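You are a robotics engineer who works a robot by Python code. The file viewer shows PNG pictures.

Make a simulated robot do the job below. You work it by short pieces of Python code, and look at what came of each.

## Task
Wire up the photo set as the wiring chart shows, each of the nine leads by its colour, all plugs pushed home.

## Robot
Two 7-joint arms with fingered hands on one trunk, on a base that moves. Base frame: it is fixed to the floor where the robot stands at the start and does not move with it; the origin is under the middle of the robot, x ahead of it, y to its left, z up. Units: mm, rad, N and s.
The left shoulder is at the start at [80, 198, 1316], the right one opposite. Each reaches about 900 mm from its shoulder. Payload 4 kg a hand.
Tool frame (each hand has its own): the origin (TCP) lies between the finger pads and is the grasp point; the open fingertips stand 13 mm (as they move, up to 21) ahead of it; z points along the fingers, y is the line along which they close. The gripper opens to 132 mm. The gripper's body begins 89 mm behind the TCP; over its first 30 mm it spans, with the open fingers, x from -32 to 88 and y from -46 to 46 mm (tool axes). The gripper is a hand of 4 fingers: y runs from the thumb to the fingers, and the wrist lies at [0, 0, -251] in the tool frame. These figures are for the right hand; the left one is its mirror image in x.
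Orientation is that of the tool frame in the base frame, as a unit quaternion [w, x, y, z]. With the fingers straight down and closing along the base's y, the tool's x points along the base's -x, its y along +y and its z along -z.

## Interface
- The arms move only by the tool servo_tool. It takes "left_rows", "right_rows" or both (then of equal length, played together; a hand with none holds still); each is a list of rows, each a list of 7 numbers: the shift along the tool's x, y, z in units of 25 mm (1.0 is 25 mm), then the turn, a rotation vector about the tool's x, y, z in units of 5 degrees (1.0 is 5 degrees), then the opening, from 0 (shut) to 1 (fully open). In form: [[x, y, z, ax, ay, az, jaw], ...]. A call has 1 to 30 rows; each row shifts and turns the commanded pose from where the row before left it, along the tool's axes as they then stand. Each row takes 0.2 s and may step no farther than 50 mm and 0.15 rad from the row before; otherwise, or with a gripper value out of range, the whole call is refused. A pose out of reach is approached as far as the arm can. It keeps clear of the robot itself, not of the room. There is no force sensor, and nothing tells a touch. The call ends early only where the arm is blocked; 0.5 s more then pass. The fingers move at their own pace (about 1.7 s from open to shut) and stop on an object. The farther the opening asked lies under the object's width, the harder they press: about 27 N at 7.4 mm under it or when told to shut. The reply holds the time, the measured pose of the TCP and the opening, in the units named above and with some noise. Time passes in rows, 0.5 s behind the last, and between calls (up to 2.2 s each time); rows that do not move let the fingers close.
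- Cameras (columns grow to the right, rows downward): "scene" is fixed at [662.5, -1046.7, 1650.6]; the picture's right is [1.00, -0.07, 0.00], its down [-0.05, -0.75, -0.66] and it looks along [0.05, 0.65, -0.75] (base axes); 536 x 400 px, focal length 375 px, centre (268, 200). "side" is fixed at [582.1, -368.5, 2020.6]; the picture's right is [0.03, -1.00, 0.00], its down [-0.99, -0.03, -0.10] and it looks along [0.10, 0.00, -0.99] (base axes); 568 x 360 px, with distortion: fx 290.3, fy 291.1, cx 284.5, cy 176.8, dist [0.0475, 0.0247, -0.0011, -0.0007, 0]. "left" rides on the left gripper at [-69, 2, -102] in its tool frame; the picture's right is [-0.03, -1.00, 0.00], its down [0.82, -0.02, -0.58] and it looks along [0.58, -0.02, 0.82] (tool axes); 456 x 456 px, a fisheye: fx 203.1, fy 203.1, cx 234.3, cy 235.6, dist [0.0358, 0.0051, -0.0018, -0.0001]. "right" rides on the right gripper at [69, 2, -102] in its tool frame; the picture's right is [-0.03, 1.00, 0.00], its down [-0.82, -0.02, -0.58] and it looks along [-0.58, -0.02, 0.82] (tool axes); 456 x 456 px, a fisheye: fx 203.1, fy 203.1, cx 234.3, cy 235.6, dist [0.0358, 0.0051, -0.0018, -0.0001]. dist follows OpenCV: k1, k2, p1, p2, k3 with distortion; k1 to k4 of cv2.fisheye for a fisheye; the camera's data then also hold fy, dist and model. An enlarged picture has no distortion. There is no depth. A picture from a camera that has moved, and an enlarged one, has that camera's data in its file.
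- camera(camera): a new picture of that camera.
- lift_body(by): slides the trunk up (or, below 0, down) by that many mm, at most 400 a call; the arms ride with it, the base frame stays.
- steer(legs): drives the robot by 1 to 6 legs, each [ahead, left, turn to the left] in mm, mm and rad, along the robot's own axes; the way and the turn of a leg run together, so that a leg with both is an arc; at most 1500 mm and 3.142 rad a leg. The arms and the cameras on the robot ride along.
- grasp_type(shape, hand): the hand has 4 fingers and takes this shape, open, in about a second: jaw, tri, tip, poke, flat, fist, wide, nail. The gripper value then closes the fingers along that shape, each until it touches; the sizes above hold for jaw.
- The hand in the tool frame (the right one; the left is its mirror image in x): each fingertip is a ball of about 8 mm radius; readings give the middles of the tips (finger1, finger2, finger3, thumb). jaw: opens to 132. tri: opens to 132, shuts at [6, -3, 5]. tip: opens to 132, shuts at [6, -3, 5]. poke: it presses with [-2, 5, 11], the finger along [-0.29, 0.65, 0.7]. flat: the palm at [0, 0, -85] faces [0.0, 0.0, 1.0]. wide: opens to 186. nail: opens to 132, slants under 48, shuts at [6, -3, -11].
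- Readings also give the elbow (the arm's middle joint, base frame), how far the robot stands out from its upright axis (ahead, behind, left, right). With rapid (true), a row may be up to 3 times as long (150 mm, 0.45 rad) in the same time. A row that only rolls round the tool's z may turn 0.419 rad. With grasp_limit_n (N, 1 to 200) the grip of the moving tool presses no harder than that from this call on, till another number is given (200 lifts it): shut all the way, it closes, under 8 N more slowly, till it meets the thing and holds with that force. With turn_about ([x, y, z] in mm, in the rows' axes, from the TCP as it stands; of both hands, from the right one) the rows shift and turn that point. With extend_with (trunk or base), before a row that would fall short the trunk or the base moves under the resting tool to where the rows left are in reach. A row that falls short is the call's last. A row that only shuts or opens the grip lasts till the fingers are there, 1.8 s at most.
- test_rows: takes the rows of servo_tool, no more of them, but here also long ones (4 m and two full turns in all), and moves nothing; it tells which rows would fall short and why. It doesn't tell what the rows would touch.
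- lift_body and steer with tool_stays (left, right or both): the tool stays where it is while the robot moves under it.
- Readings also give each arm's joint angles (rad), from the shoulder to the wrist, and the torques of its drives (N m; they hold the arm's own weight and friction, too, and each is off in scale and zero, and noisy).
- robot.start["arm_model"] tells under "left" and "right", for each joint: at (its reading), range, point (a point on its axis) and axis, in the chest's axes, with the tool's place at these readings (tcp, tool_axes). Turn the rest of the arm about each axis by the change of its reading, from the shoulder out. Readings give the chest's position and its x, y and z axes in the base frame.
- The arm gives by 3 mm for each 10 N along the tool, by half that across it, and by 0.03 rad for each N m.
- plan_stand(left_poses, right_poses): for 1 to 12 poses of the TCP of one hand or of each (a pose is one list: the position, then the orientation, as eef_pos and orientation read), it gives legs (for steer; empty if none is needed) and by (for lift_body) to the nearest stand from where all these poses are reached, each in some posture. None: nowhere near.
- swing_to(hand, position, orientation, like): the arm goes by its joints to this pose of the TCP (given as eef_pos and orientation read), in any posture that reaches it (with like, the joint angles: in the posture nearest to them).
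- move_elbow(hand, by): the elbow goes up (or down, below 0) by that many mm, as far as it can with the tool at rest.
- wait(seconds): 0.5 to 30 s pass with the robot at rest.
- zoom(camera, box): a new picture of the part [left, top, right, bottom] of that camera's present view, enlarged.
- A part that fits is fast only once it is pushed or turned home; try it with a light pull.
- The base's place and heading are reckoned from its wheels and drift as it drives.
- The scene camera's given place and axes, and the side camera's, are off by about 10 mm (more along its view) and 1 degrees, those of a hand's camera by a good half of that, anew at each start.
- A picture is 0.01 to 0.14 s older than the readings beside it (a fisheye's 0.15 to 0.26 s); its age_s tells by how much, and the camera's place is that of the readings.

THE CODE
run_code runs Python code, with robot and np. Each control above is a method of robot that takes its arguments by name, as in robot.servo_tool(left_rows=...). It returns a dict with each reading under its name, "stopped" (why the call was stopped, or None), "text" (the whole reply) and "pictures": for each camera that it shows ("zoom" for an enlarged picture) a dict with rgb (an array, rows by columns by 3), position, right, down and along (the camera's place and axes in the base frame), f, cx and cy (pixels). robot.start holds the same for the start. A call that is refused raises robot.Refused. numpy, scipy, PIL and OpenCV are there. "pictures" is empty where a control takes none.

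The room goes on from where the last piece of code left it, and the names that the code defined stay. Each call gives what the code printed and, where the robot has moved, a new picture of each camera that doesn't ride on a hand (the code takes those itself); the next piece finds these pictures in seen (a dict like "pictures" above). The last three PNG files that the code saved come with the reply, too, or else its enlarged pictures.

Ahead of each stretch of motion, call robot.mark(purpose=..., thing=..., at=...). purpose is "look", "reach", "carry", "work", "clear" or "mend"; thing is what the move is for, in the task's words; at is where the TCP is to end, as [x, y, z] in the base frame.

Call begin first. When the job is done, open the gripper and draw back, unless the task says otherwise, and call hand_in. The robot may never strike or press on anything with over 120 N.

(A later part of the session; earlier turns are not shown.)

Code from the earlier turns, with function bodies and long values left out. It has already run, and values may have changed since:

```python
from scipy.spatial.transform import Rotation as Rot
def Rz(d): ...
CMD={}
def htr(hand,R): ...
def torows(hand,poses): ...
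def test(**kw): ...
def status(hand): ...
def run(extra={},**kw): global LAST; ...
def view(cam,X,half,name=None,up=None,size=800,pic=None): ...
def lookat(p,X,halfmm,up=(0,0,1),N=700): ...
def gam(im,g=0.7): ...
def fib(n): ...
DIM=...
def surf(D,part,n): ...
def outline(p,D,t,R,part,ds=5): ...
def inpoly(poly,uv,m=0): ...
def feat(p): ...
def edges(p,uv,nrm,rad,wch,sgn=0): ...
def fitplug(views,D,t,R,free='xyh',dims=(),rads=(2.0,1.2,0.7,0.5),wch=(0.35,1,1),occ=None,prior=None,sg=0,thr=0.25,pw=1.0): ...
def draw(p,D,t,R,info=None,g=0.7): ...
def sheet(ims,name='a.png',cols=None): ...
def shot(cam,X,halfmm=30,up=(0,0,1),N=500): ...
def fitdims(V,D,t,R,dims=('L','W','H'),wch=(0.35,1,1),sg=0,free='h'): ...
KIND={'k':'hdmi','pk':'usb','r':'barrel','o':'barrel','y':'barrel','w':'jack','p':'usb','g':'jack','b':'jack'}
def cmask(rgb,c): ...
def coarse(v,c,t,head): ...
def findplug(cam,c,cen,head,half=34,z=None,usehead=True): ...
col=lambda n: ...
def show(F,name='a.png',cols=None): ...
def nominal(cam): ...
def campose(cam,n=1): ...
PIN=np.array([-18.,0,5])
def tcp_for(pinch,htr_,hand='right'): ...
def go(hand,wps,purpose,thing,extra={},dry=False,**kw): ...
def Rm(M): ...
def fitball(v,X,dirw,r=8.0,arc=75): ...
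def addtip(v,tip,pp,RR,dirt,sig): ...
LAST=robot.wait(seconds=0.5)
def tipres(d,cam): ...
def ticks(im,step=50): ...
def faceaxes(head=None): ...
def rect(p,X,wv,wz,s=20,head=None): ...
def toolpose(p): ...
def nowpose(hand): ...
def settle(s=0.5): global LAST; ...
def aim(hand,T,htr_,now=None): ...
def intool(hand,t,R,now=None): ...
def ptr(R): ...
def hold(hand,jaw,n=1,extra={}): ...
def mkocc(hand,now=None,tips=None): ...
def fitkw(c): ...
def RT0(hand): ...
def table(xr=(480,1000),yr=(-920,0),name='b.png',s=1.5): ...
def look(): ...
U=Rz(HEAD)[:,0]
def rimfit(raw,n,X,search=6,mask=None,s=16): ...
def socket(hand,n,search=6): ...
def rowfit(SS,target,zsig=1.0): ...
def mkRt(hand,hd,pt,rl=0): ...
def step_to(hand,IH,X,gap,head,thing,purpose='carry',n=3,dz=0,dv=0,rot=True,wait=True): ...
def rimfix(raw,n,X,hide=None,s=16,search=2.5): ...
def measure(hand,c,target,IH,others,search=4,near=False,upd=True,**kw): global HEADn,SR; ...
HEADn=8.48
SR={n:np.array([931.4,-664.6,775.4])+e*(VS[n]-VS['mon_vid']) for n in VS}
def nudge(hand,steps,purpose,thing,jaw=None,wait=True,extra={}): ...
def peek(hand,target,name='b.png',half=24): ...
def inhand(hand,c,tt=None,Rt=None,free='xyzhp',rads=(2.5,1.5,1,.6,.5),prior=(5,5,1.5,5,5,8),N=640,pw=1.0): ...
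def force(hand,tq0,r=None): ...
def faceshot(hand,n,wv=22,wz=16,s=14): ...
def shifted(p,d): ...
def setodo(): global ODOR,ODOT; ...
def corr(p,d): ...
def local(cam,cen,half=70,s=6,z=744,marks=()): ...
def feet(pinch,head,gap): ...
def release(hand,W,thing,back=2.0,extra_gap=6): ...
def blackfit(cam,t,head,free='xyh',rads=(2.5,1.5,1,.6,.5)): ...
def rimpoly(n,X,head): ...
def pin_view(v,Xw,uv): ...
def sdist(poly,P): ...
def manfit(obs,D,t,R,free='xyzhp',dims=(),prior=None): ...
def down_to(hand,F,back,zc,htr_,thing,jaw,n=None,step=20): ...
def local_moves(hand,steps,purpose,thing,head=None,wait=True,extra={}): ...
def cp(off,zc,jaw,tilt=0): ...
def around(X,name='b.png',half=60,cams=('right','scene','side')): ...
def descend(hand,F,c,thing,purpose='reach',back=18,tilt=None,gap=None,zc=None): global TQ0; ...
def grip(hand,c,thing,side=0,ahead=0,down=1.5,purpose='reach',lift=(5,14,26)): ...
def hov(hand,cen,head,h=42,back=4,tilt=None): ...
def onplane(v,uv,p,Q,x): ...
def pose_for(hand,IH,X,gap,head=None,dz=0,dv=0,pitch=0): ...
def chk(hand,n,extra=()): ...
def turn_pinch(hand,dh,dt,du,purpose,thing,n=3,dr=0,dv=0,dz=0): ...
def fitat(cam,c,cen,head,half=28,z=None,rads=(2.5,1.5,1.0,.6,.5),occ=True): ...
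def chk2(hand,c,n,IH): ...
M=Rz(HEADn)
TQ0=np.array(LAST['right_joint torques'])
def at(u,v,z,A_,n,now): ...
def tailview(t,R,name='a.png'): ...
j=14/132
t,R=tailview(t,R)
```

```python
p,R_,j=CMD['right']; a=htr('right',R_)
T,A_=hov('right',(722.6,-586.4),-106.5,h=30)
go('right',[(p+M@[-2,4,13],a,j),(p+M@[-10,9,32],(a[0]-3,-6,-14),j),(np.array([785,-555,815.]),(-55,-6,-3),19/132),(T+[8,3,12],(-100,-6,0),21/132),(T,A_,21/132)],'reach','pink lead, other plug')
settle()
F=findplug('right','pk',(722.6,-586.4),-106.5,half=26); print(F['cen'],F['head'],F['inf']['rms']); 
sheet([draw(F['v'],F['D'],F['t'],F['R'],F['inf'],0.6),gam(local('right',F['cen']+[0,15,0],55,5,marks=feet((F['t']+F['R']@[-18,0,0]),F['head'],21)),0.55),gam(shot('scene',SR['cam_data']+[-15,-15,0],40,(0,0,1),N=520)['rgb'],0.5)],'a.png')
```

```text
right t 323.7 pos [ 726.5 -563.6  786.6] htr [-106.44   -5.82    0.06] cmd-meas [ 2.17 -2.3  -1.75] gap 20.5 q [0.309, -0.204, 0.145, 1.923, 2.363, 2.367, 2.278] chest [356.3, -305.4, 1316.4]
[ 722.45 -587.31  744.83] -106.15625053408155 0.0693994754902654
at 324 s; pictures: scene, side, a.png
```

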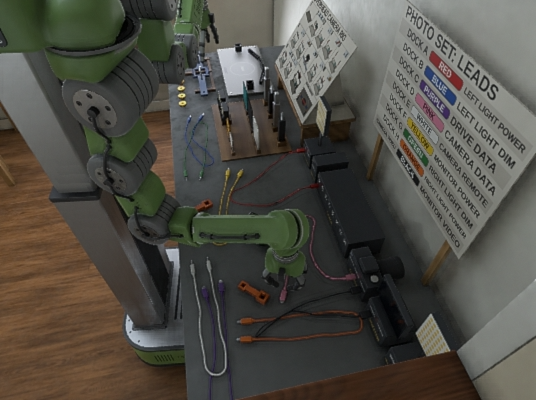

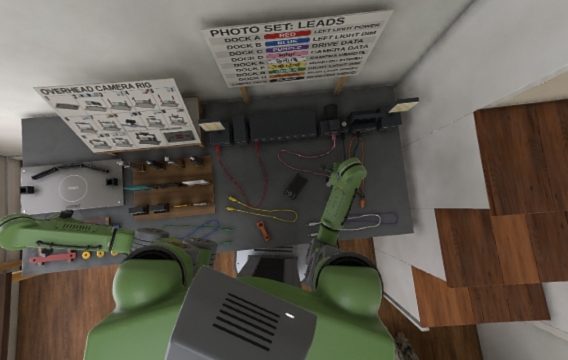

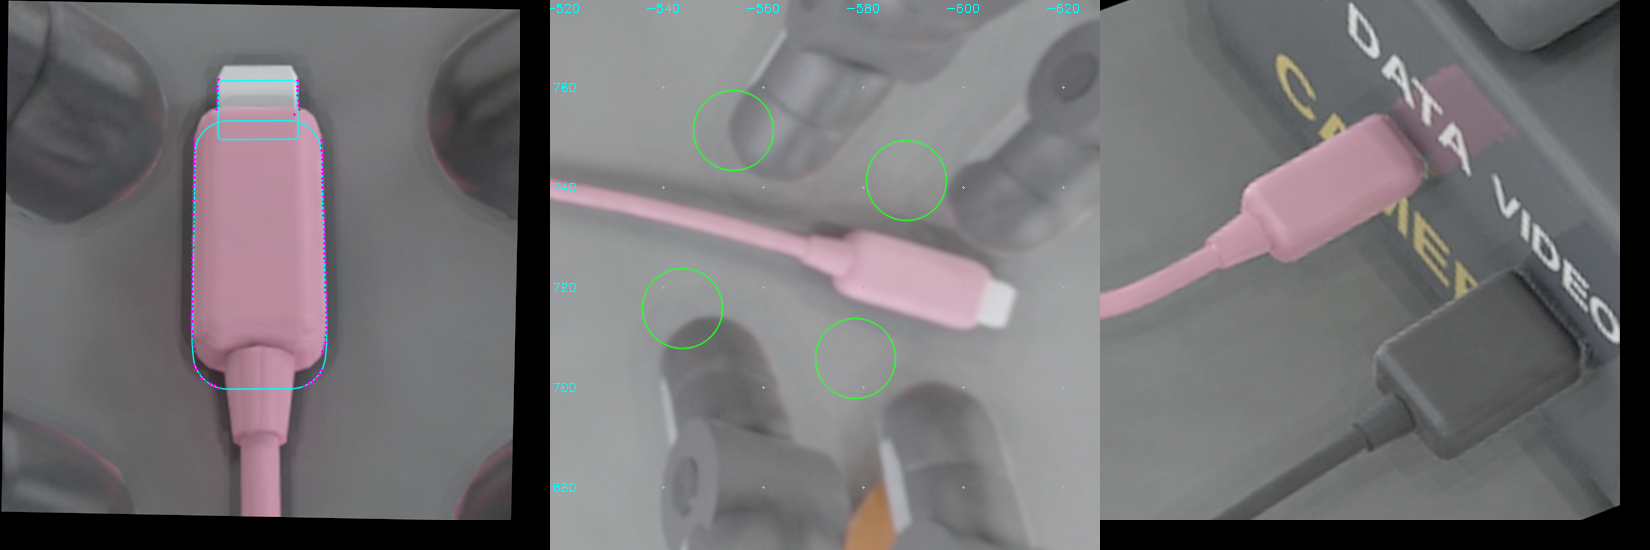

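```python
F=fitat('right','pk',F['cen']+F['R']@[1.7,0,0],F['head'],rads=(1,.6,.5)); print(F['cen'],F['head'],F['inf']['rms'])
def prep(hand,F,c,thing,back=19.5,gap=None,tilt=-7,zc=748.3,purpose='reach'):
    descend(hand,F,c,thing,purpose=purpose,back=back,zc=zc,gap=gap,tilt=tilt)
    F2=fitat(hand,c,F['cen'],F['head'],rads=(1.5,1,.6,.5)); now=nowpose(hand); p,Q=now
    d=F2['R'].T@(F2['t']+F2['R']@[-back,0,0]-(p+Q@(PIN*([1,1,1] if hand=='right' else [-1,1,1])))); print('to go (ahead,left,up)',d,'head',F2['head']-htr(hand,Q)[0],LAST[hand+'_fingertips'])
    sheet([draw(F2['v'],F2['D'],F2['t'],F2['R'],F2['inf'],0.6),gam(shot('scene',p+Q@[0,0,5],45,(0,0,1),N=520)['rgb'],0.5)],'a.png'); return F2,d
F2,d=prep('right',F,'pk','pink lead, other plug',gap=20)
```

```text
[ 721.91 -588.97  744.83] -106.18125856743205 0.05294717788490185
right t 325.3 pos [ 729.7 -567.4  756.1] htr [-106.26   -6.92    0.32] cmd-meas [ 0.67 -2.79 -2.56] gap 20.4 q [0.335, -0.176, 0.082, 1.862, 2.487, 2.204, 2.349] chest [355.9, -305.1, 1316.6]
force [ 0.02 -0.64 -1.06]
to go (ahead,left,up) [ 1.27  0.47 -5.26] head 0.14968570872196096 [[17.8, 17.6, 5.1], [-18.7, 18.3, 5.7], [-17.7, -17.3, 4.7], [17.9, -18.2, 6.0]]
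at 326 s; pictures: scene, side, a.png
```

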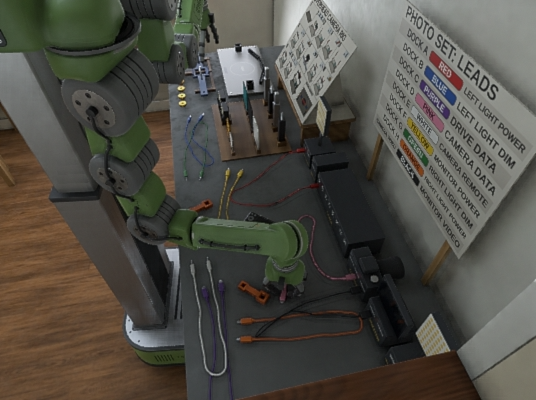

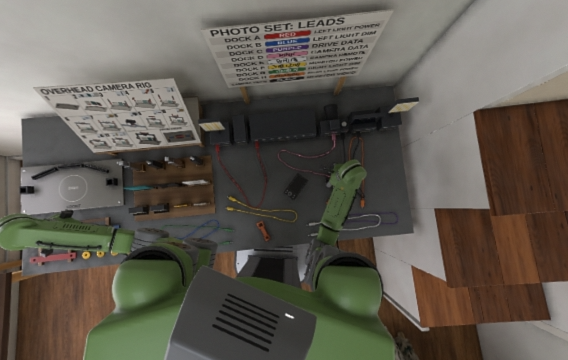

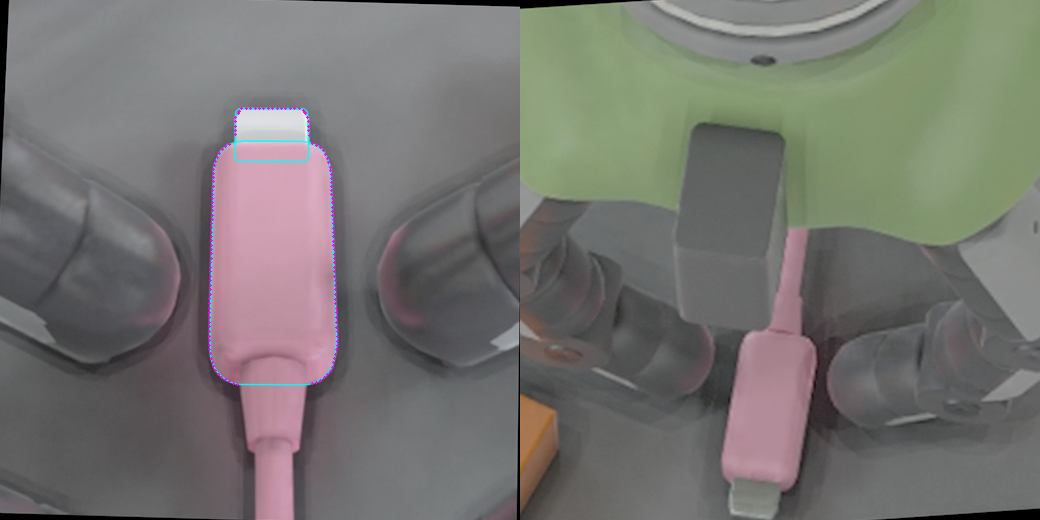

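```python
def grip2(hand,c,thing,d,down,lim,lift=(5,13,22,30),tt=None):
    local_moves(hand,[(d[0],d[1],-down)],'reach',thing); print('force',force(hand,TQ0))
    local_moves(hand,[(0,0,0,0.0),(0,0,0,0.0)],'reach',thing,extra=dict(grasp_limit_n=lim),wait=False); print('force',force(hand,TQ0),LAST[hand+'_fingertips'])
    local_moves(hand,[(0,0,z) for z in lift],'carry',thing); print(LAST[hand+'_fingertips'])
    s=1 if hand=='right' else -1
    I=inhand(hand,c,np.array([-37.5*s,0,7.3]),mkRt(hand,0,6.5)); p,Q=I['now']
    sheet([draw(I['v'],I['D'],I['t'],I['R'],I['inf'],0.6),gam(shot('scene',p+Q@[0,0,5],45,(0,0,1),N=640)['rgb'],0.5)],'a.png'); return I
IH=grip2('right','pk','pink lead, other plug',d,3.0,12)
```

```text
right t 326.9 pos [ 728.3 -568.4  757.7] htr [-106.52   -6.67    0.26] cmd-meas [ 2.16 -3.13 -7.16] gap 19.9 q [0.337, -0.173, 0.084, 1.857, 2.482, 2.206, 2.347] chest [352.6, -304.3, 1317.9]
force [ 1.46 -3.93 -9.13]
right t 328.4 pos [ 729.4 -569.5  756.2] htr [-106.26   -6.6     0.37] cmd-meas [ 1.06 -2.03 -5.66] gap 3.6 q [0.339, -0.173, 0.082, 1.857, 2.485, 2.199, 2.347] chest [354.4, -305.8, 1317.6]
force [ 2.14 -0.65 -7.39] [[17.7, 5.7, 3.8], [-18.2, 10.0, 3.6], [-18.0, -13.2, 3.9], [17.4, -4.6, 4.4]]
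right t 330.3 pos [ 728.3 -570.9  781.2] htr [-106.36   -7.      0.22] cmd-meas [ 2.16 -0.63 -0.66] gap 3.1 q [0.344, -0.194, 0.136, 1.904, 2.403, 2.337, 2.264] chest [354.9, -306.3, 1318.1]
[[17.7, 5.7, 3.8], [-18.2, 10.0, 3.6], [-18.5, -13.3, 5.6], [17.4, -4.6, 4.4]]
in hand [-37.23  -0.79   7.31] hpr [ 1.11  6.73 -0.12] sd [0.41 0.07 0.54 0.23 0.95] rms 0.049 89
at 330 s; pictures: scene, side, a.png
```

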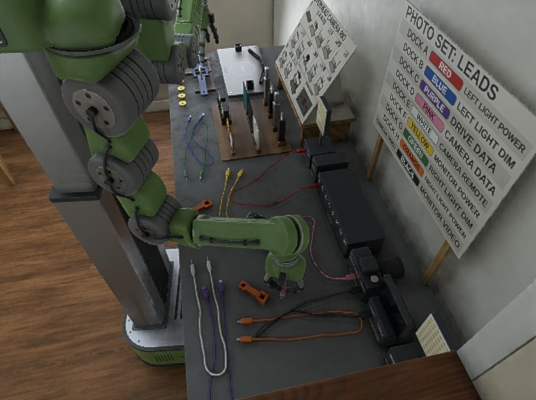

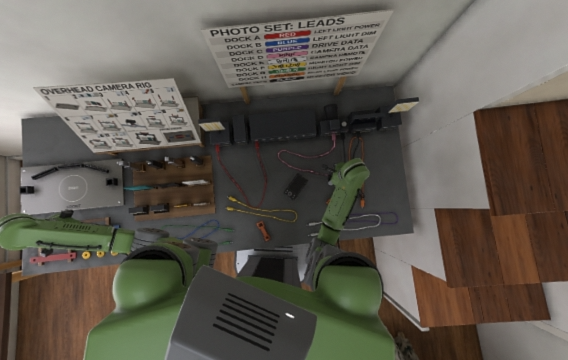

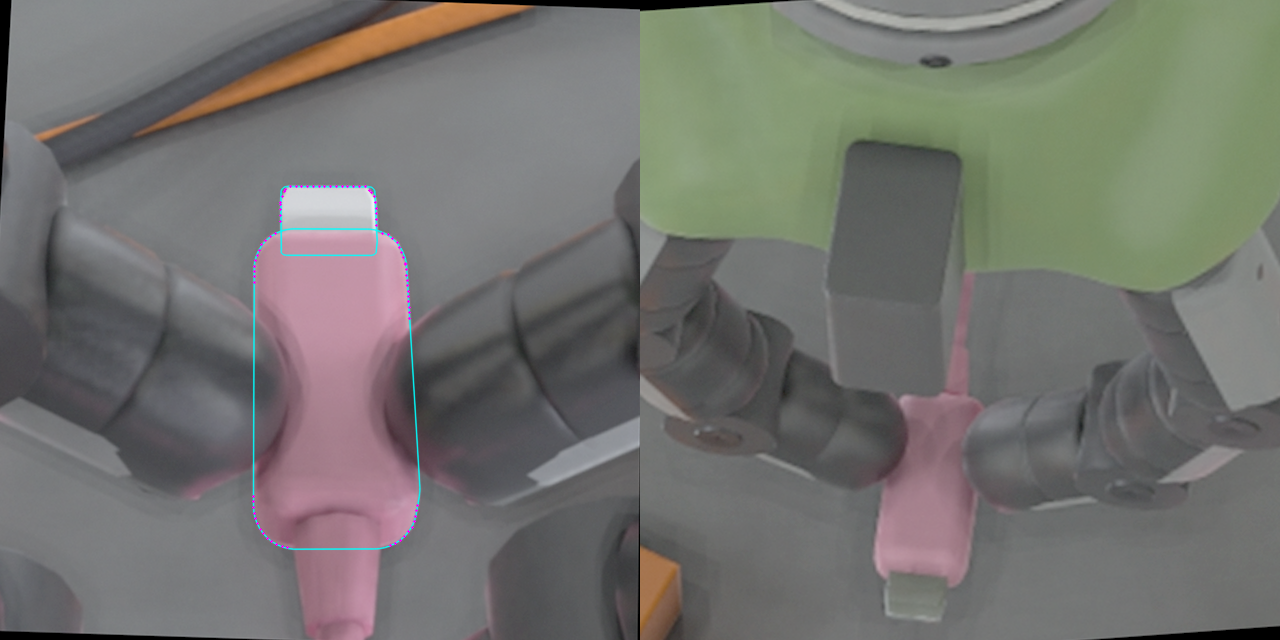

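```python
IH=inhand('right','pk',IH['tt'],IH['Rt'],free='xyzhpr',rads=(.8,.5,.4))
T2,A2=pose_for('right',IH,SR['D'],16); print(T2,A2)
go('right',[(np.array([788,-520,808.]),(-85,-6.8,0),0),(np.array([822,-425,810.]),(-45,-6.8,0),0),(np.array([818,-352,798.]),(-2,-6.8,0),0),(T2,A2,0)],'carry','pink lead plug to dock D',step=32,astep=7.5); settle()
IH=measure('right','pk','D',IH,['B','C','E','F','G','H','drive','cam_rem'],rads=(1.2,.7,.5,.4),free='xyzhpr',pw=0.01)
table(xr=(520,990),yr=(-760,-40),s=1.8)
```

```text
in hand [-37.2   -0.81   7.32] hpr [ 1.11  6.68 -0.17] sd [0.41 0.07 0.55 0.26 0.96 2.03] rms 0.047 88
[ 821.97 -335.72  786.75] [ 7.47 -6.68  0.04]
right t 334.1 pos [ 819.  -333.6  786.2] htr [ 7.45 -6.69 -0.37] cmd-meas [ 2.97 -2.12  0.55] gap 3.1 q [-0.387, 0.204, 0.241, 1.309, 2.274, 2.379, 0.953] chest [355.7, -304.8, 1316.9]
in hand [-37.18  -0.88   7.75] hpr [ 1.18  6.03 -0.23] sd [0.59 0.11 0.6  0.36 2.13 2.77] rms 0.028 85
[('D', 0.85, [10.67, 5.05]), ('C', 0.94, [10.7, 5.08]), ('E', 0.93, [5.81, 5.8]), ('drive', 0.98, [10.95, 5.21]), ('cam_rem', 0.94, [6.11, 5.88])]
row [ 881.2  -329.44  776.43] head 8.58 roll 0.1 sd [0.18 0.05 0.18 0.08 0.07] res [0.3, 0.2, 0.3, 0.3, 0.3]
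socket-tip (u,v,z) [19.47 -4.05  0.49] plug hpr [ 0.12 -0.71 -0.45] hand [ 7.48 -6.73 -0.37]
at 335 s; pictures: scene, side, a.png, b.png
```

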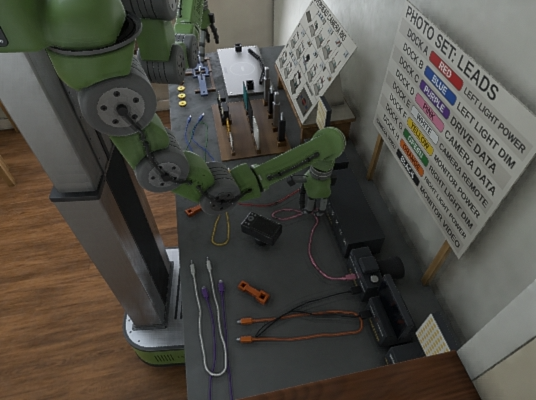

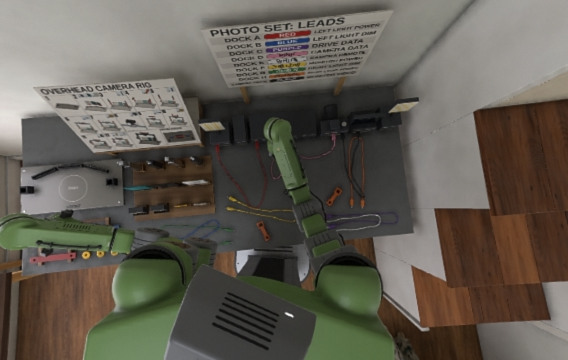

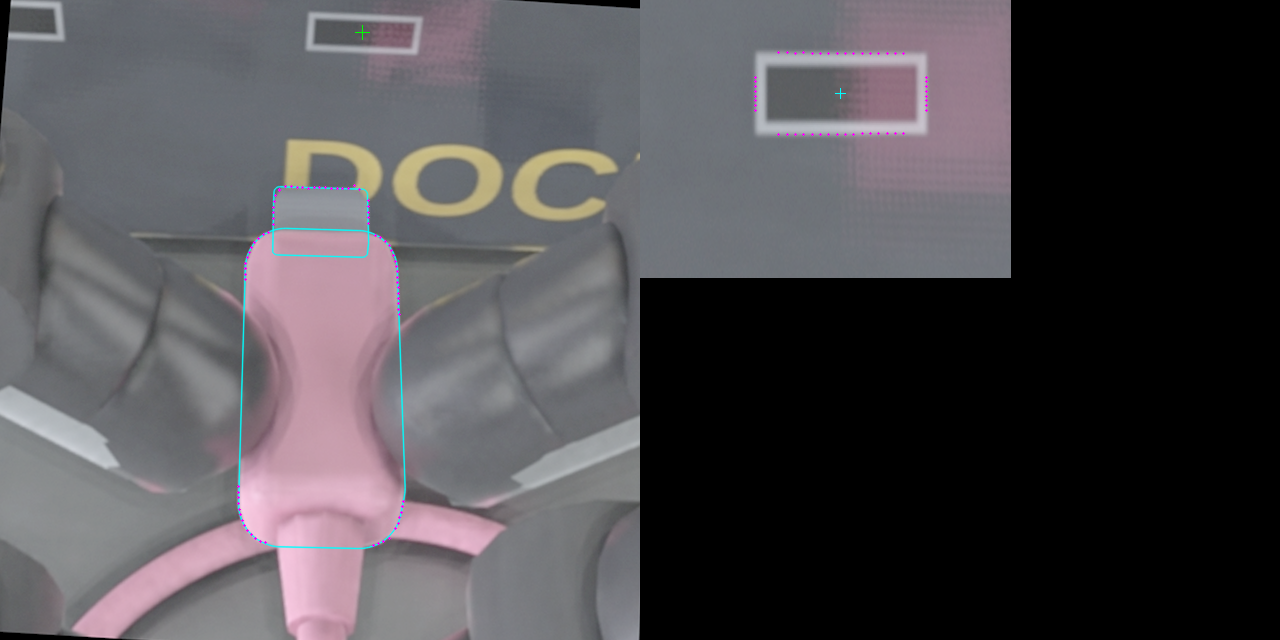

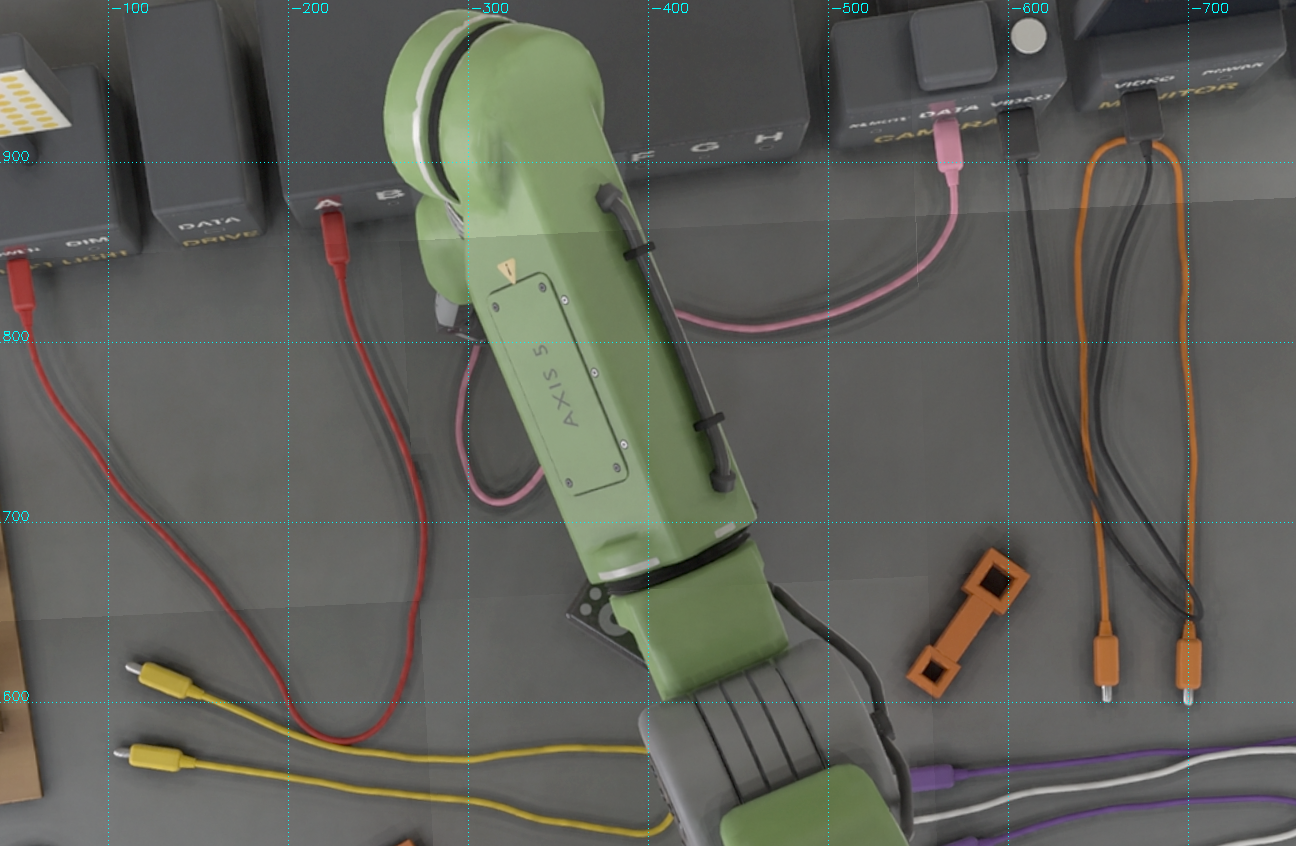

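```python
IH=inhand('right','pk',IH['tt'],IH['Rt'],rads=(.7,.5,.4),prior=(5,5,1,5,5,4))
step_to('right',IH,SR['D'],3.5,HEADn,'pink lead plug to dock D')
IH=measure('right','pk','D',IH,['B','C','E','F','G','H','drive','cam_rem'],near=True,rads=(.7,.5,.4),prior=(5,5,1,5,5,4))
```

```text
in hand [-37.23  -0.9    7.79] hpr [ 1.11  6.02 -0.22] sd [0.4  0.07 0.52 0.24 0.92] rms 0.046 83
moved by [16.22 -1.68  0.03] to htr [ 7.48 -5.97  0.51]
in hand [-37.44  -0.85   7.66] hpr [ 1.15  7.95 -0.23] sd [0.37 0.06 0.52 0.24 0.98] rms 0.055 91
[('D', 1, [10.7, 5.07]), ('H', 0.98, [8.02, 7.98]), ('drive', 0.97, [11.0, 5.29]), ('cam_rem', 0.93, [6.29, 6.02])]
row [ 881.69 -329.65  775.74] head 8.48 roll 0.06 sd [0.16 0.05 0.18 0.07 0.07] res [0.1, 0.2, 0.3, 0.2]
socket-tip (u,v,z) [ 3.38  0.69 -1.48] plug hpr [0.03 2.18 0.13] hand [ 7.4  -5.78  0.24]
at 336 s; pictures: scene, side, a.png
```

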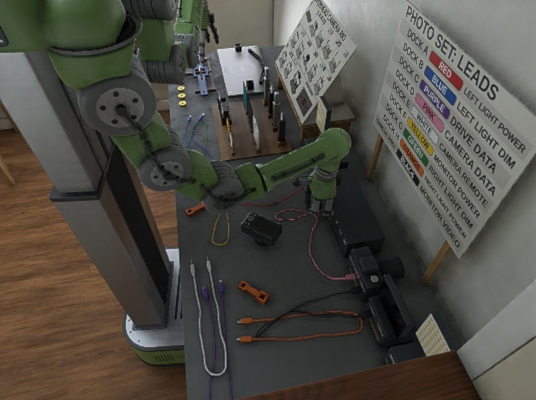

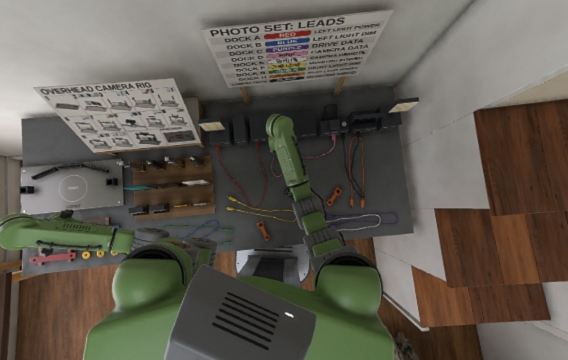

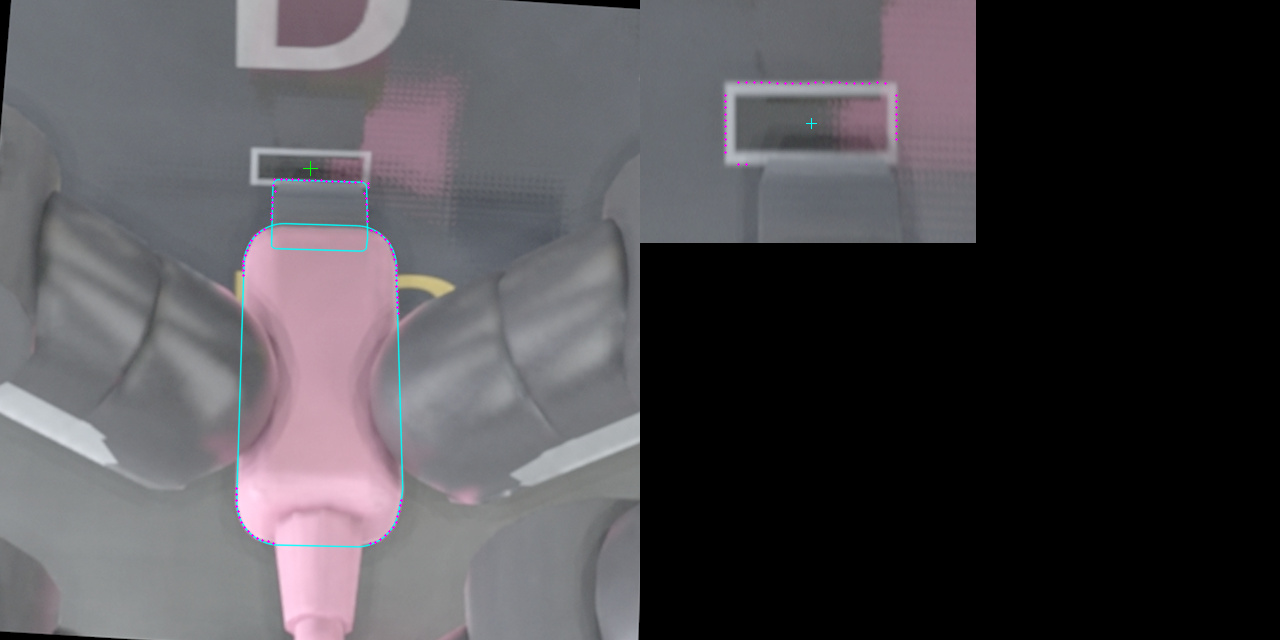

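```python
TQ0=np.array(LAST['right_joint torques'])
nudge('right',[(1.2,0.75,-0.3),(3,0.75,-0.3),(5,0.75,-0.2)],'work','pink lead plug into dock D')
I2=chk2('right','pk','D',IH)
```

```text
right t 337.5 pos [ 839.8 -334.3  787.7] htr [ 7.36 -5.83  0.38] cmd-meas [ 3.23 -1.62 -1.12] gap 3.0 q [-0.365, 0.264, 0.213, 1.26, 2.32, 2.32, 0.972] chest [355.8, -304.3, 1317.1]
torq [-1.11, 14.63, 11.46, 5.05, -0.11, -0.29, -0.16] tips [[17.7, 5.7, 3.8], [-18.2, 10.0, 3.6], [-18.5, -13.3, 5.6], [17.4, -4.6, 4.4]]
force [ 5.02  1.01 -2.89]
in hand [-36.73  -0.96   7.1 ] hpr [ 0.9   7.94 -0.19] sd [0.53 0.09 0.57 0.29 2.26] rms 0.03 84
socket-body [ 6.56 -0.58 -1.36] plug hpr [-0.16  2.15  0.12]
at 337 s; pictures: scene, side, a.png
```

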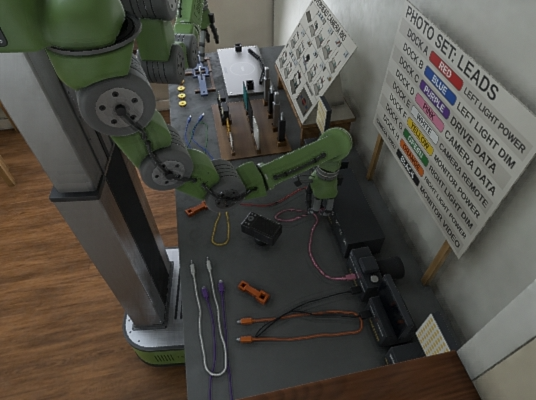

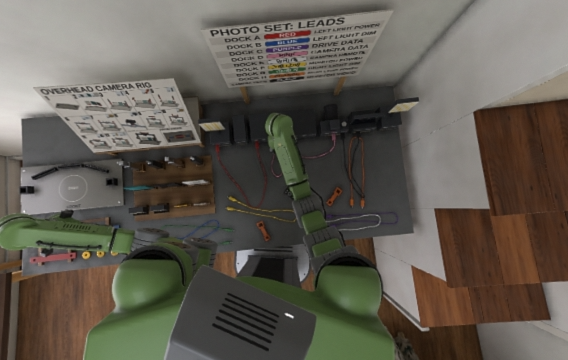

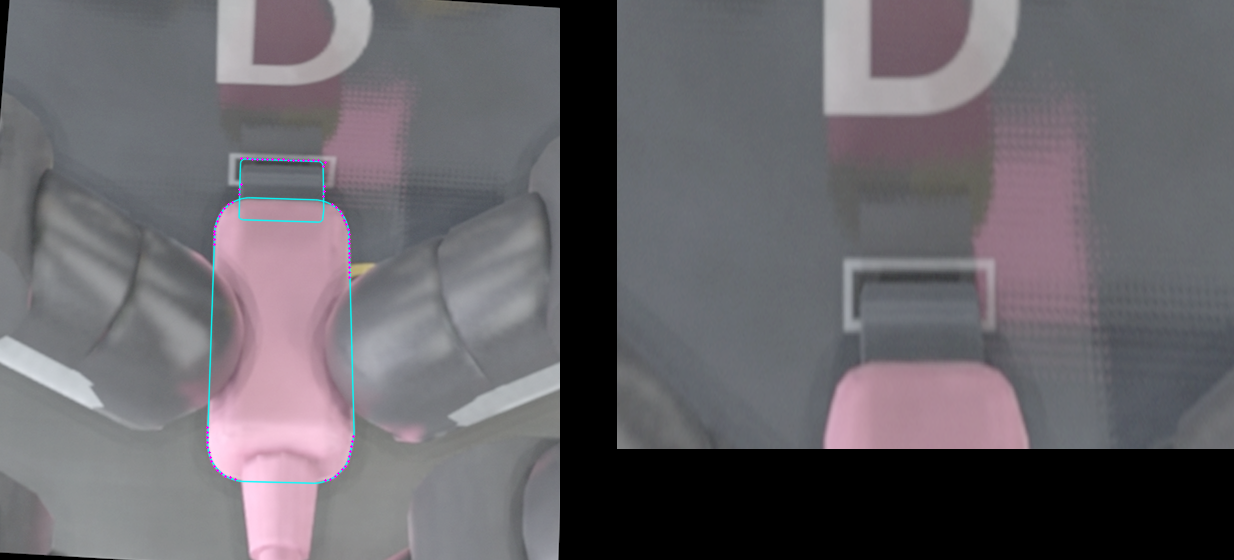

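```python
nudge('right',[(1.7,0,0.5),(3.5,0,0.7)],'work','pink lead plug into dock D')
I2=chk2('right','pk','D',I2)
```

```text
right t 338.7 pos [ 841.4 -334.2  787.8] htr [ 7.49 -6.07  0.4 ] cmd-meas [ 5.09 -1.2  -0.52] gap 3.1 q [-0.363, 0.276, 0.209, 1.248, 2.321, 2.318, 0.972] chest [354.2, -305.5, 1317.2]
torq [-0.78, 16.58, 12.27, 5.83, -0.32, -0.87, -0.02] tips [[17.7, 5.7, 3.8], [-18.2, 10.0, 3.6], [-18.5, -13.3, 5.6], [17.4, -4.6, 4.4]]
force [ 8.29  0.98 -2.94]
in hand [-35.99  -0.9    7.53] hpr [ 1.07  5.93 -0.21] sd [0.57 0.1  0.58 0.3  2.12] rms 0.037 66
socket-body [ 6.3  -0.68 -1.27] plug hpr [-0.11  0.06  0.27]
at 339 s; pictures: scene, side, a.png
```

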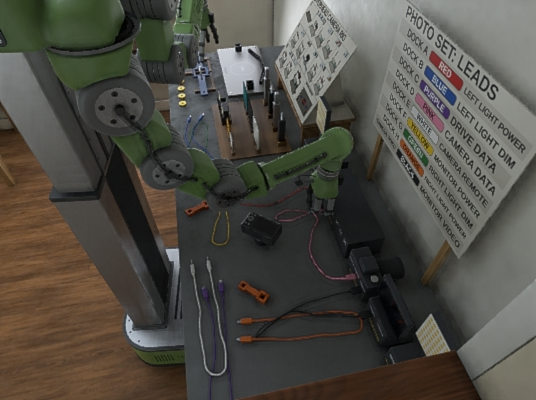

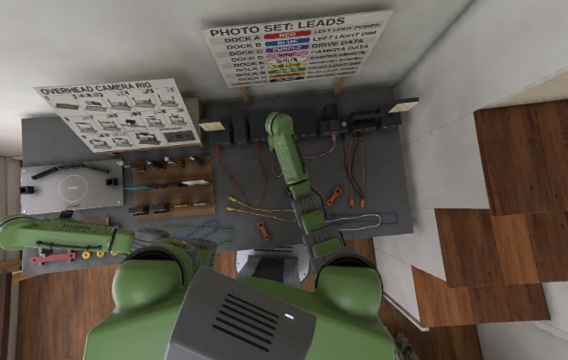

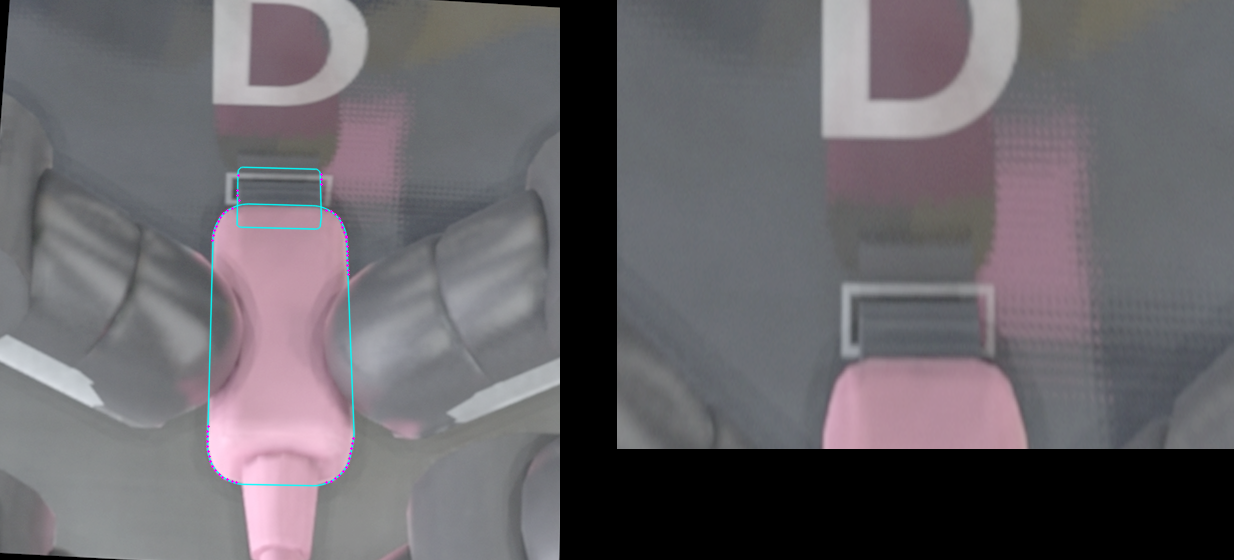

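```python
nudge('right',[(2,0,0),(4,0,0),(6.2,0,0)],'work','pink lead plug into dock D')
I2=chk2('right','pk','D',I2)
```

```text
right t 340.1 pos [ 849.1 -333.6  789.6] htr [ 7.49 -6.07  0.4 ] cmd-meas [ 3.52 -0.89 -2.32] gap 2.1 q [-0.36, 0.304, 0.201, 1.223, 2.328, 2.307, 0.976] chest [354.0, -305.5, 1317.2]
torq [0.7, 16.24, 12.09, 4.85, -0.45, -1.22, -0.14] tips [[17.7, 5.7, 3.8], [-18.8, 6.8, 3.5], [-17.9, -9.9, 4.4], [17.4, -4.6, 4.4]]
force [ 9.84  0.16 -6.03]
in hand [-36.46   0.07   7.89] hpr [ 3.33  7.19 -0.53] sd [0.85 0.26 1.05 0.66 3.49] rms 0.068 46
socket-body [-1.95 -1.32 -1.85] plug hpr [2.11 1.27 0.08]
at 340 s; pictures: scene, side, a.png
```

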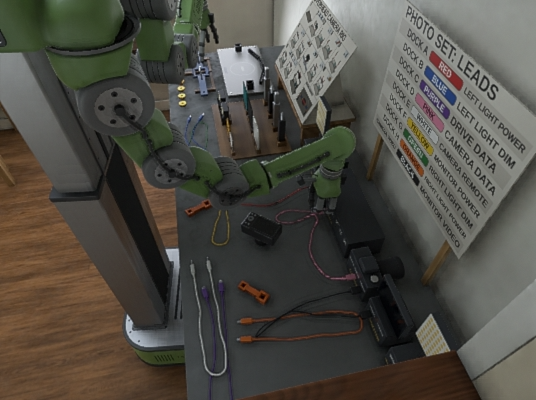

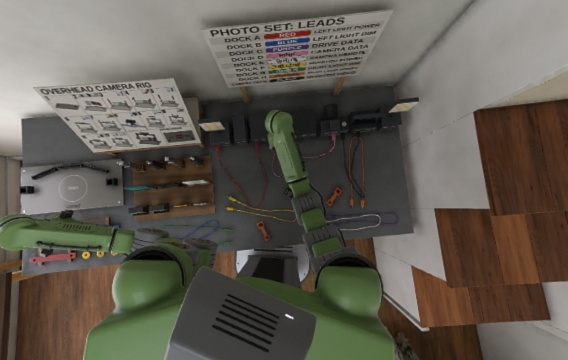

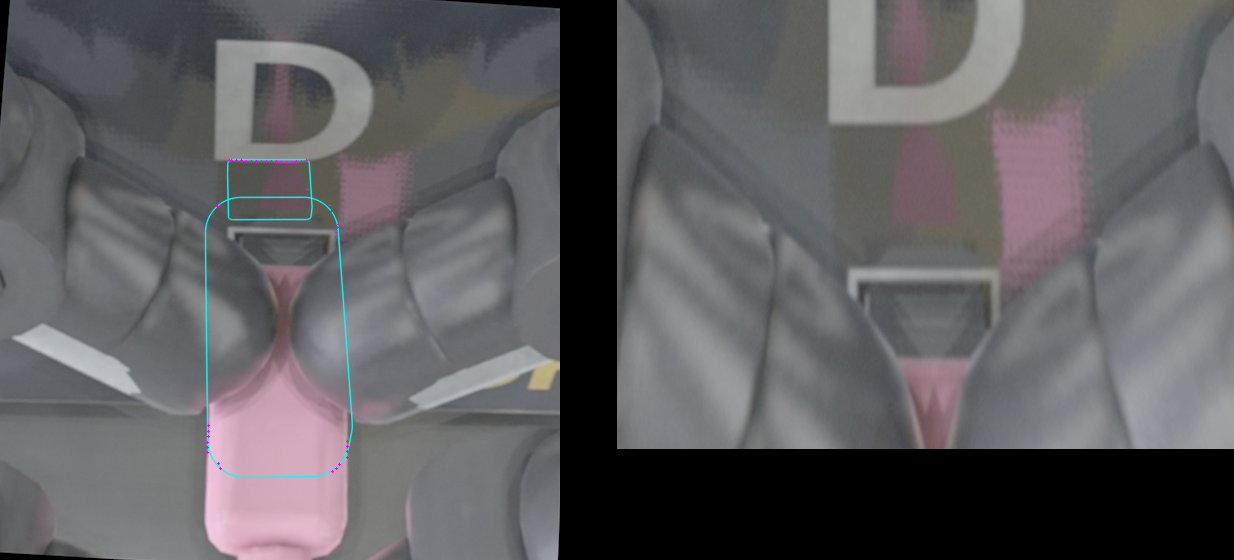

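```python
j=19/132
nudge('right',[(-1,0,0.5,j),(-6,0,1,j),(-11,0,1,j)],'mend','pink lead plug in dock D')
def plugfit(c,n,gap=4.0,pit=10,half=28,free='xyzhp',t=None,R=None,extra=True):
    D=DIM[KIND[c]]; now=nowpose('right'); p,Q=now; M=Rz(HEADn)
    if t is None: R=Rot.from_euler('ZY',[HEADn,-pit],degrees=True).as_matrix(); t=SR[n]-R[:,0]*gap
    v=shot('right',t+R@[-14,0,0],half,U,N=640)
    t,R,_,inf=fitplug([v],D,t,R,free,rads=(2.5,1.5,1,.6,.5),prior=(3,3,3,6,10,8),pw=0.01,occ=mkocc('right',now),**fitkw(c))
    print('plug hpr',ptr(R)-[HEADn,0,0],'rel socket',(t-SR[n])@M,round(inf['rms'],3),inf['sd'])
    print('pinch in plug',R.T@(p+Q@PIN-t),'rel socket',(p+Q@PIN-SR[n])@M,'force',force('right',TQ0))
    sheet([draw(v,D,t,R,inf,0.5),faceshot('right',n)]+([gam(shot('scene',t+R@[-22,0,0],35,(0,0,1),N=640)['rgb'],0.5)] if extra else []),'a.png'); return t,R
t,R=plugfit('pk','D')
```

```text
right t 341.6 pos [ 841.9 -335.3  789.1] htr [ 7.36 -5.73  0.25] cmd-meas [-0.16 -0.81 -0.82] gap 18.4 q [-0.365, 0.262, 0.218, 1.264, 2.314, 2.327, 0.967] chest [356.5, -305.0, 1316.7]
torq [0.02, 12.91, 9.99, 4.64, 0.03, 0.38, 0.01] tips [[18.0, 17.1, 5.9], [-18.7, 18.2, 5.3], [-18.4, -17.1, 4.8], [17.1, -17.0, 4.5]]
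plug hpr [ 0.12  7.45 -0.01] rel socket [-6.09  0.61 -0.56] 0.031 [0.23 0.07 0.44 0.24 1.92]
pinch in plug [-17.72   1.42   9.33] rel socket [-24.87   2.     6.4 ] force [ 0.36 -0.4  -0.87]
at 342 s; pictures: scene, side, a.png
```

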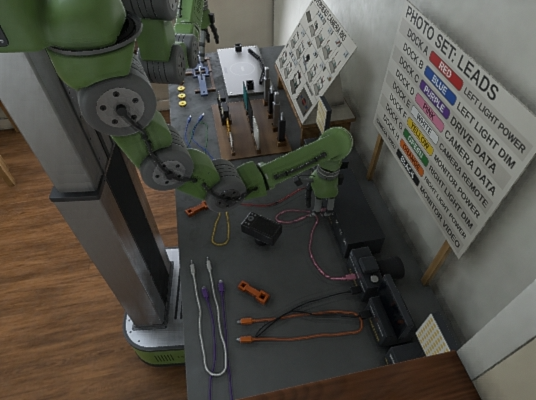

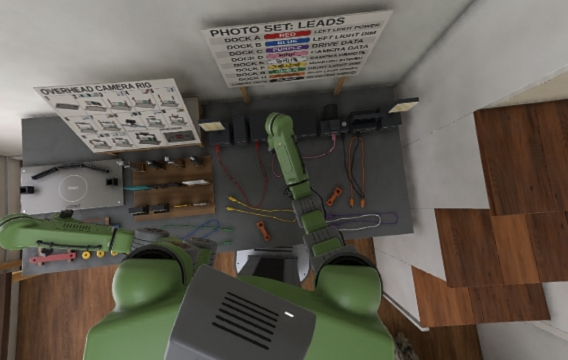

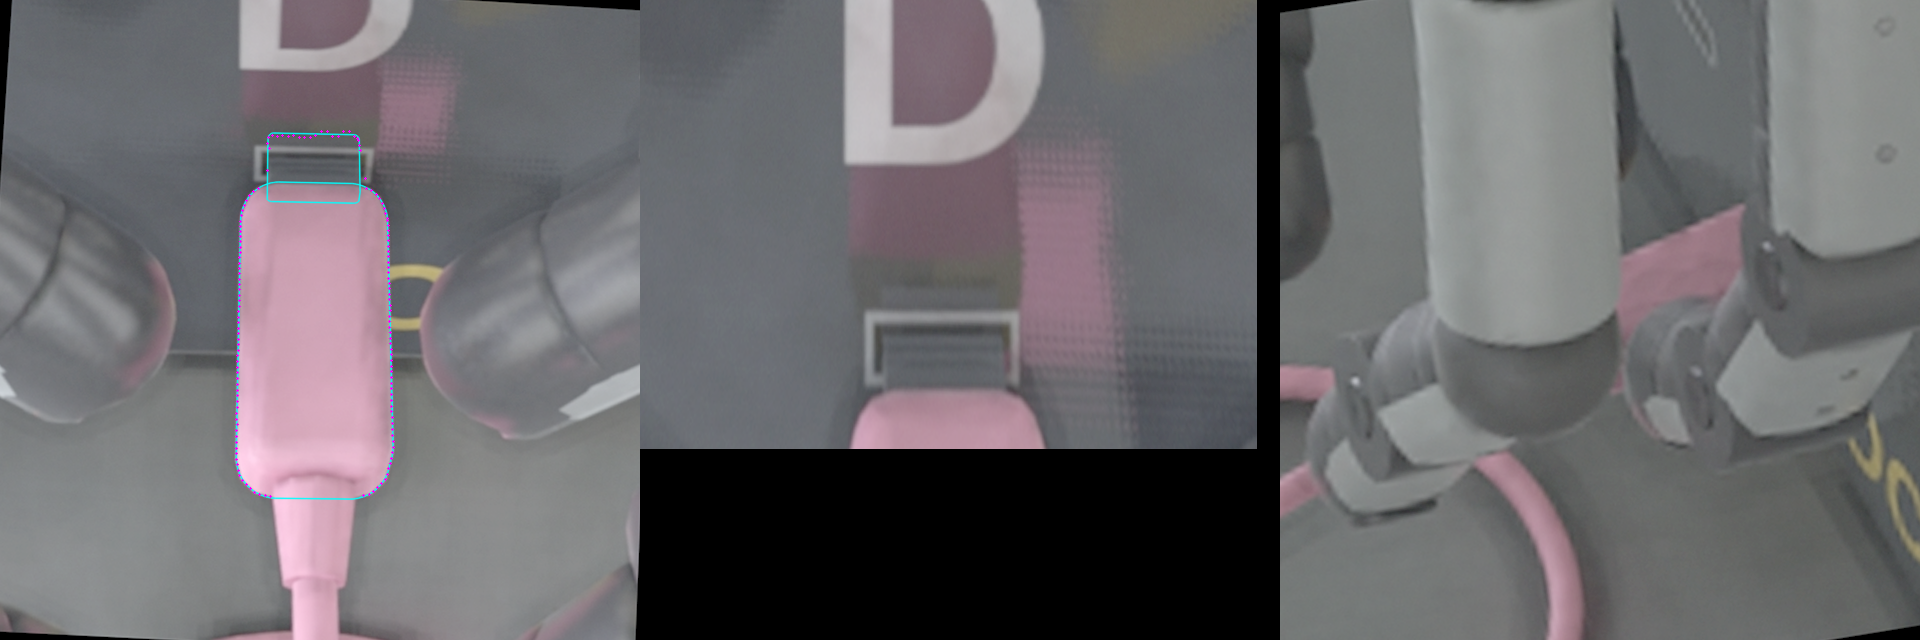

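```python
turn_pinch('right',0.6,-2,-0.6,'mend','pink lead plug in dock D',n=2,dv=-1.3,dz=-8.6)
nudge('right',[(0,0,0,0.0),(0,0,0,0.0),(0,0,0,0.0)],'mend','pink lead plug in dock D',extra=dict(grasp_limit_n=20))
t,R=plugfit('pk','D',t=t,R=R)
```

```text
right t 342.7 pos [ 840.5 -335.   782.2] htr [ 8.28 -7.58  0.09] cmd-meas [ 1.11 -2.63 -1.92] gap 18.4 q [-0.36, 0.293, 0.202, 1.215, 2.318, 2.325, 0.949] chest [355.9, -303.8, 1316.5]
[-0.73, 12.99, 9.34, 4.1, -0.04, 0.29, 0.04] [[18.0, 17.1, 5.9], [-18.7, 18.2, 5.3], [-18.4, -17.1, 4.8], [17.1, -17.0, 4.5]]
right t 344.6 pos [ 840.5 -335.   782.1] htr [ 8.17 -7.7   0.09] cmd-meas [ 1.11 -2.63 -1.82] gap 2.5 q [-0.36, 0.293, 0.201, 1.215, 2.318, 2.325, 0.949] chest [355.9, -303.8, 1316.5]
torq [-0.41, 14.03, 10.37, 5.07, 0.07, 0.36, 0.08] tips [[17.9, 5.8, 4.1], [-18.5, 10.7, 5.0], [-18.4, -12.2, 4.9], [17.8, -4.9, 4.1]]
plug hpr [0.15 5.13 0.26] rel socket [-3.65 -0.07  0.08] 0.039 [0.54 0.1  0.59 0.67 2.79]
pinch in plug [-20.84   0.17   0.56] rel socket [-24.46   0.04  -1.22] force [0.95 0.14 0.09]
at 345 s; pictures: scene, side, a.png
```

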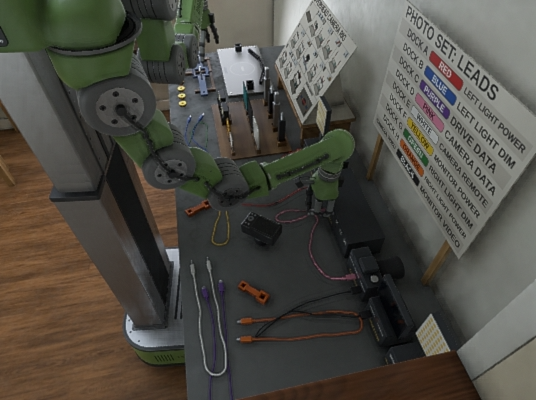

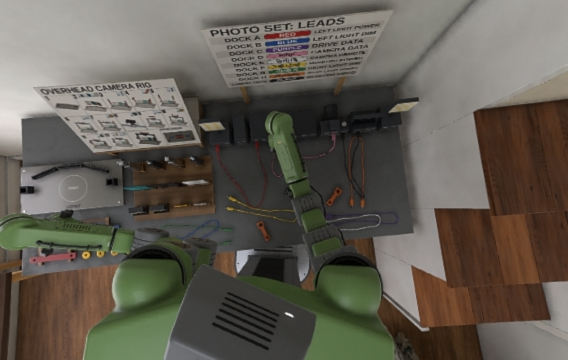

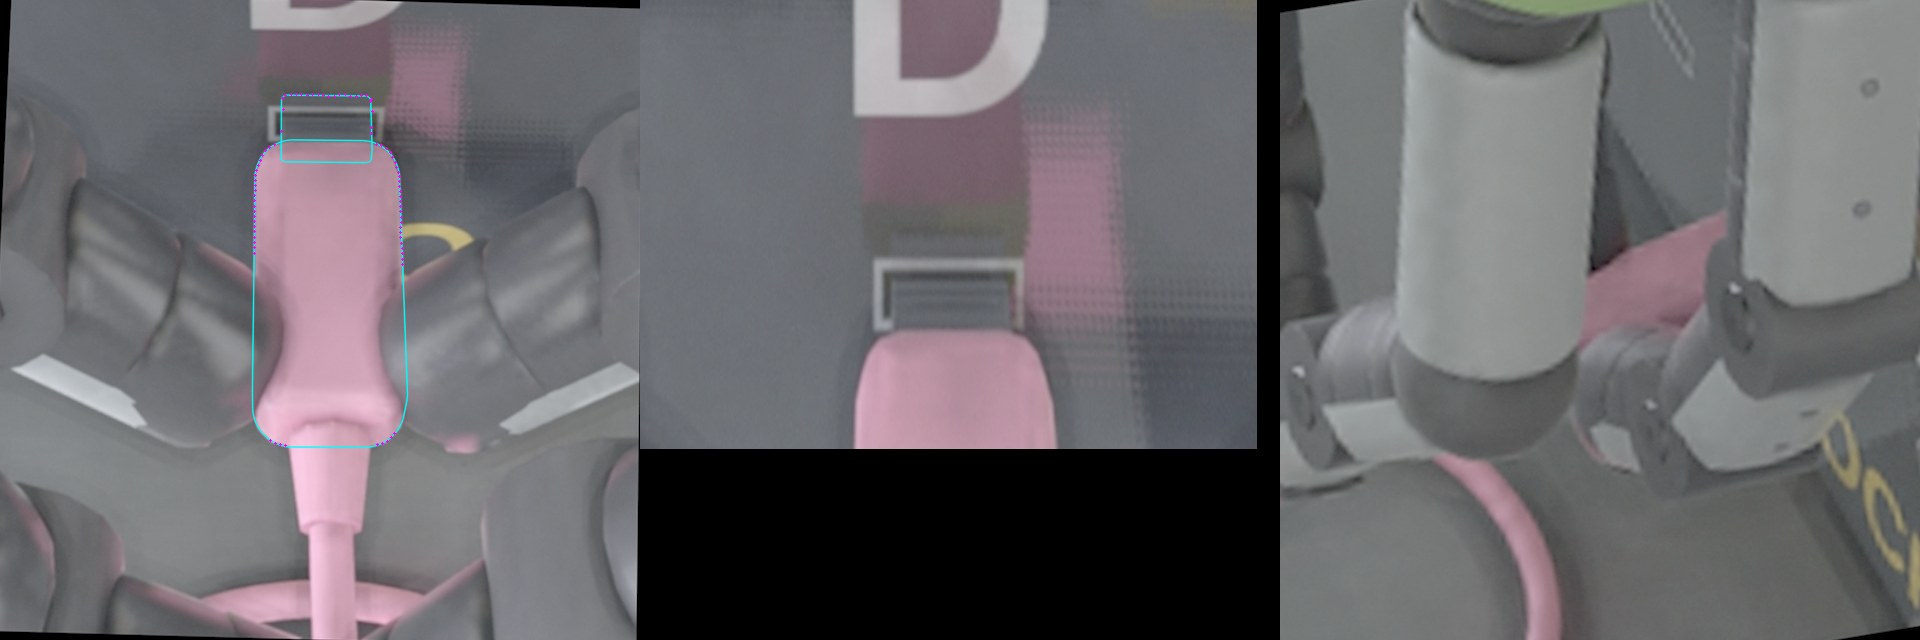

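```python
nudge('right',[(1,0,1.8),(3.5,0,2.8),(6,0,3),(8.5,0,3),(10.5,0,3),(12,0,3)],'work','pink lead plug into dock D')
t,R=plugfit('pk','D',gap=0.3,pit=0,extra=False)
```

```text
right t 346.6 pos [ 845.1 -335.1  783.4] htr [ 8.06 -8.16  0.11] cmd-meas [ 8.38 -0.76 -0.12] gap 2.5 q [-0.356, 0.332, 0.187, 1.173, 2.327, 2.314, 0.955] chest [353.6, -305.9, 1316.4]
torq [0.03, 21.77, 14.8, 7.98, -0.69, -2.3, -0.07] tips [[17.9, 5.8, 4.1], [-18.5, 10.7, 5.0], [-18.4, -12.2, 4.9], [17.8, -4.9, 4.1]]
plug hpr [-0.51  3.13 -0.02] rel socket [-1.78  1.01  1.22] 0.044 [0.57 0.08 0.59 0.49 2.86]
pinch in plug [-19.21   0.22   0.06] rel socket [-20.97   1.4    0.23] force [16.56  1.3  -2.86]
at 347 s; pictures: scene, side, a.png
```

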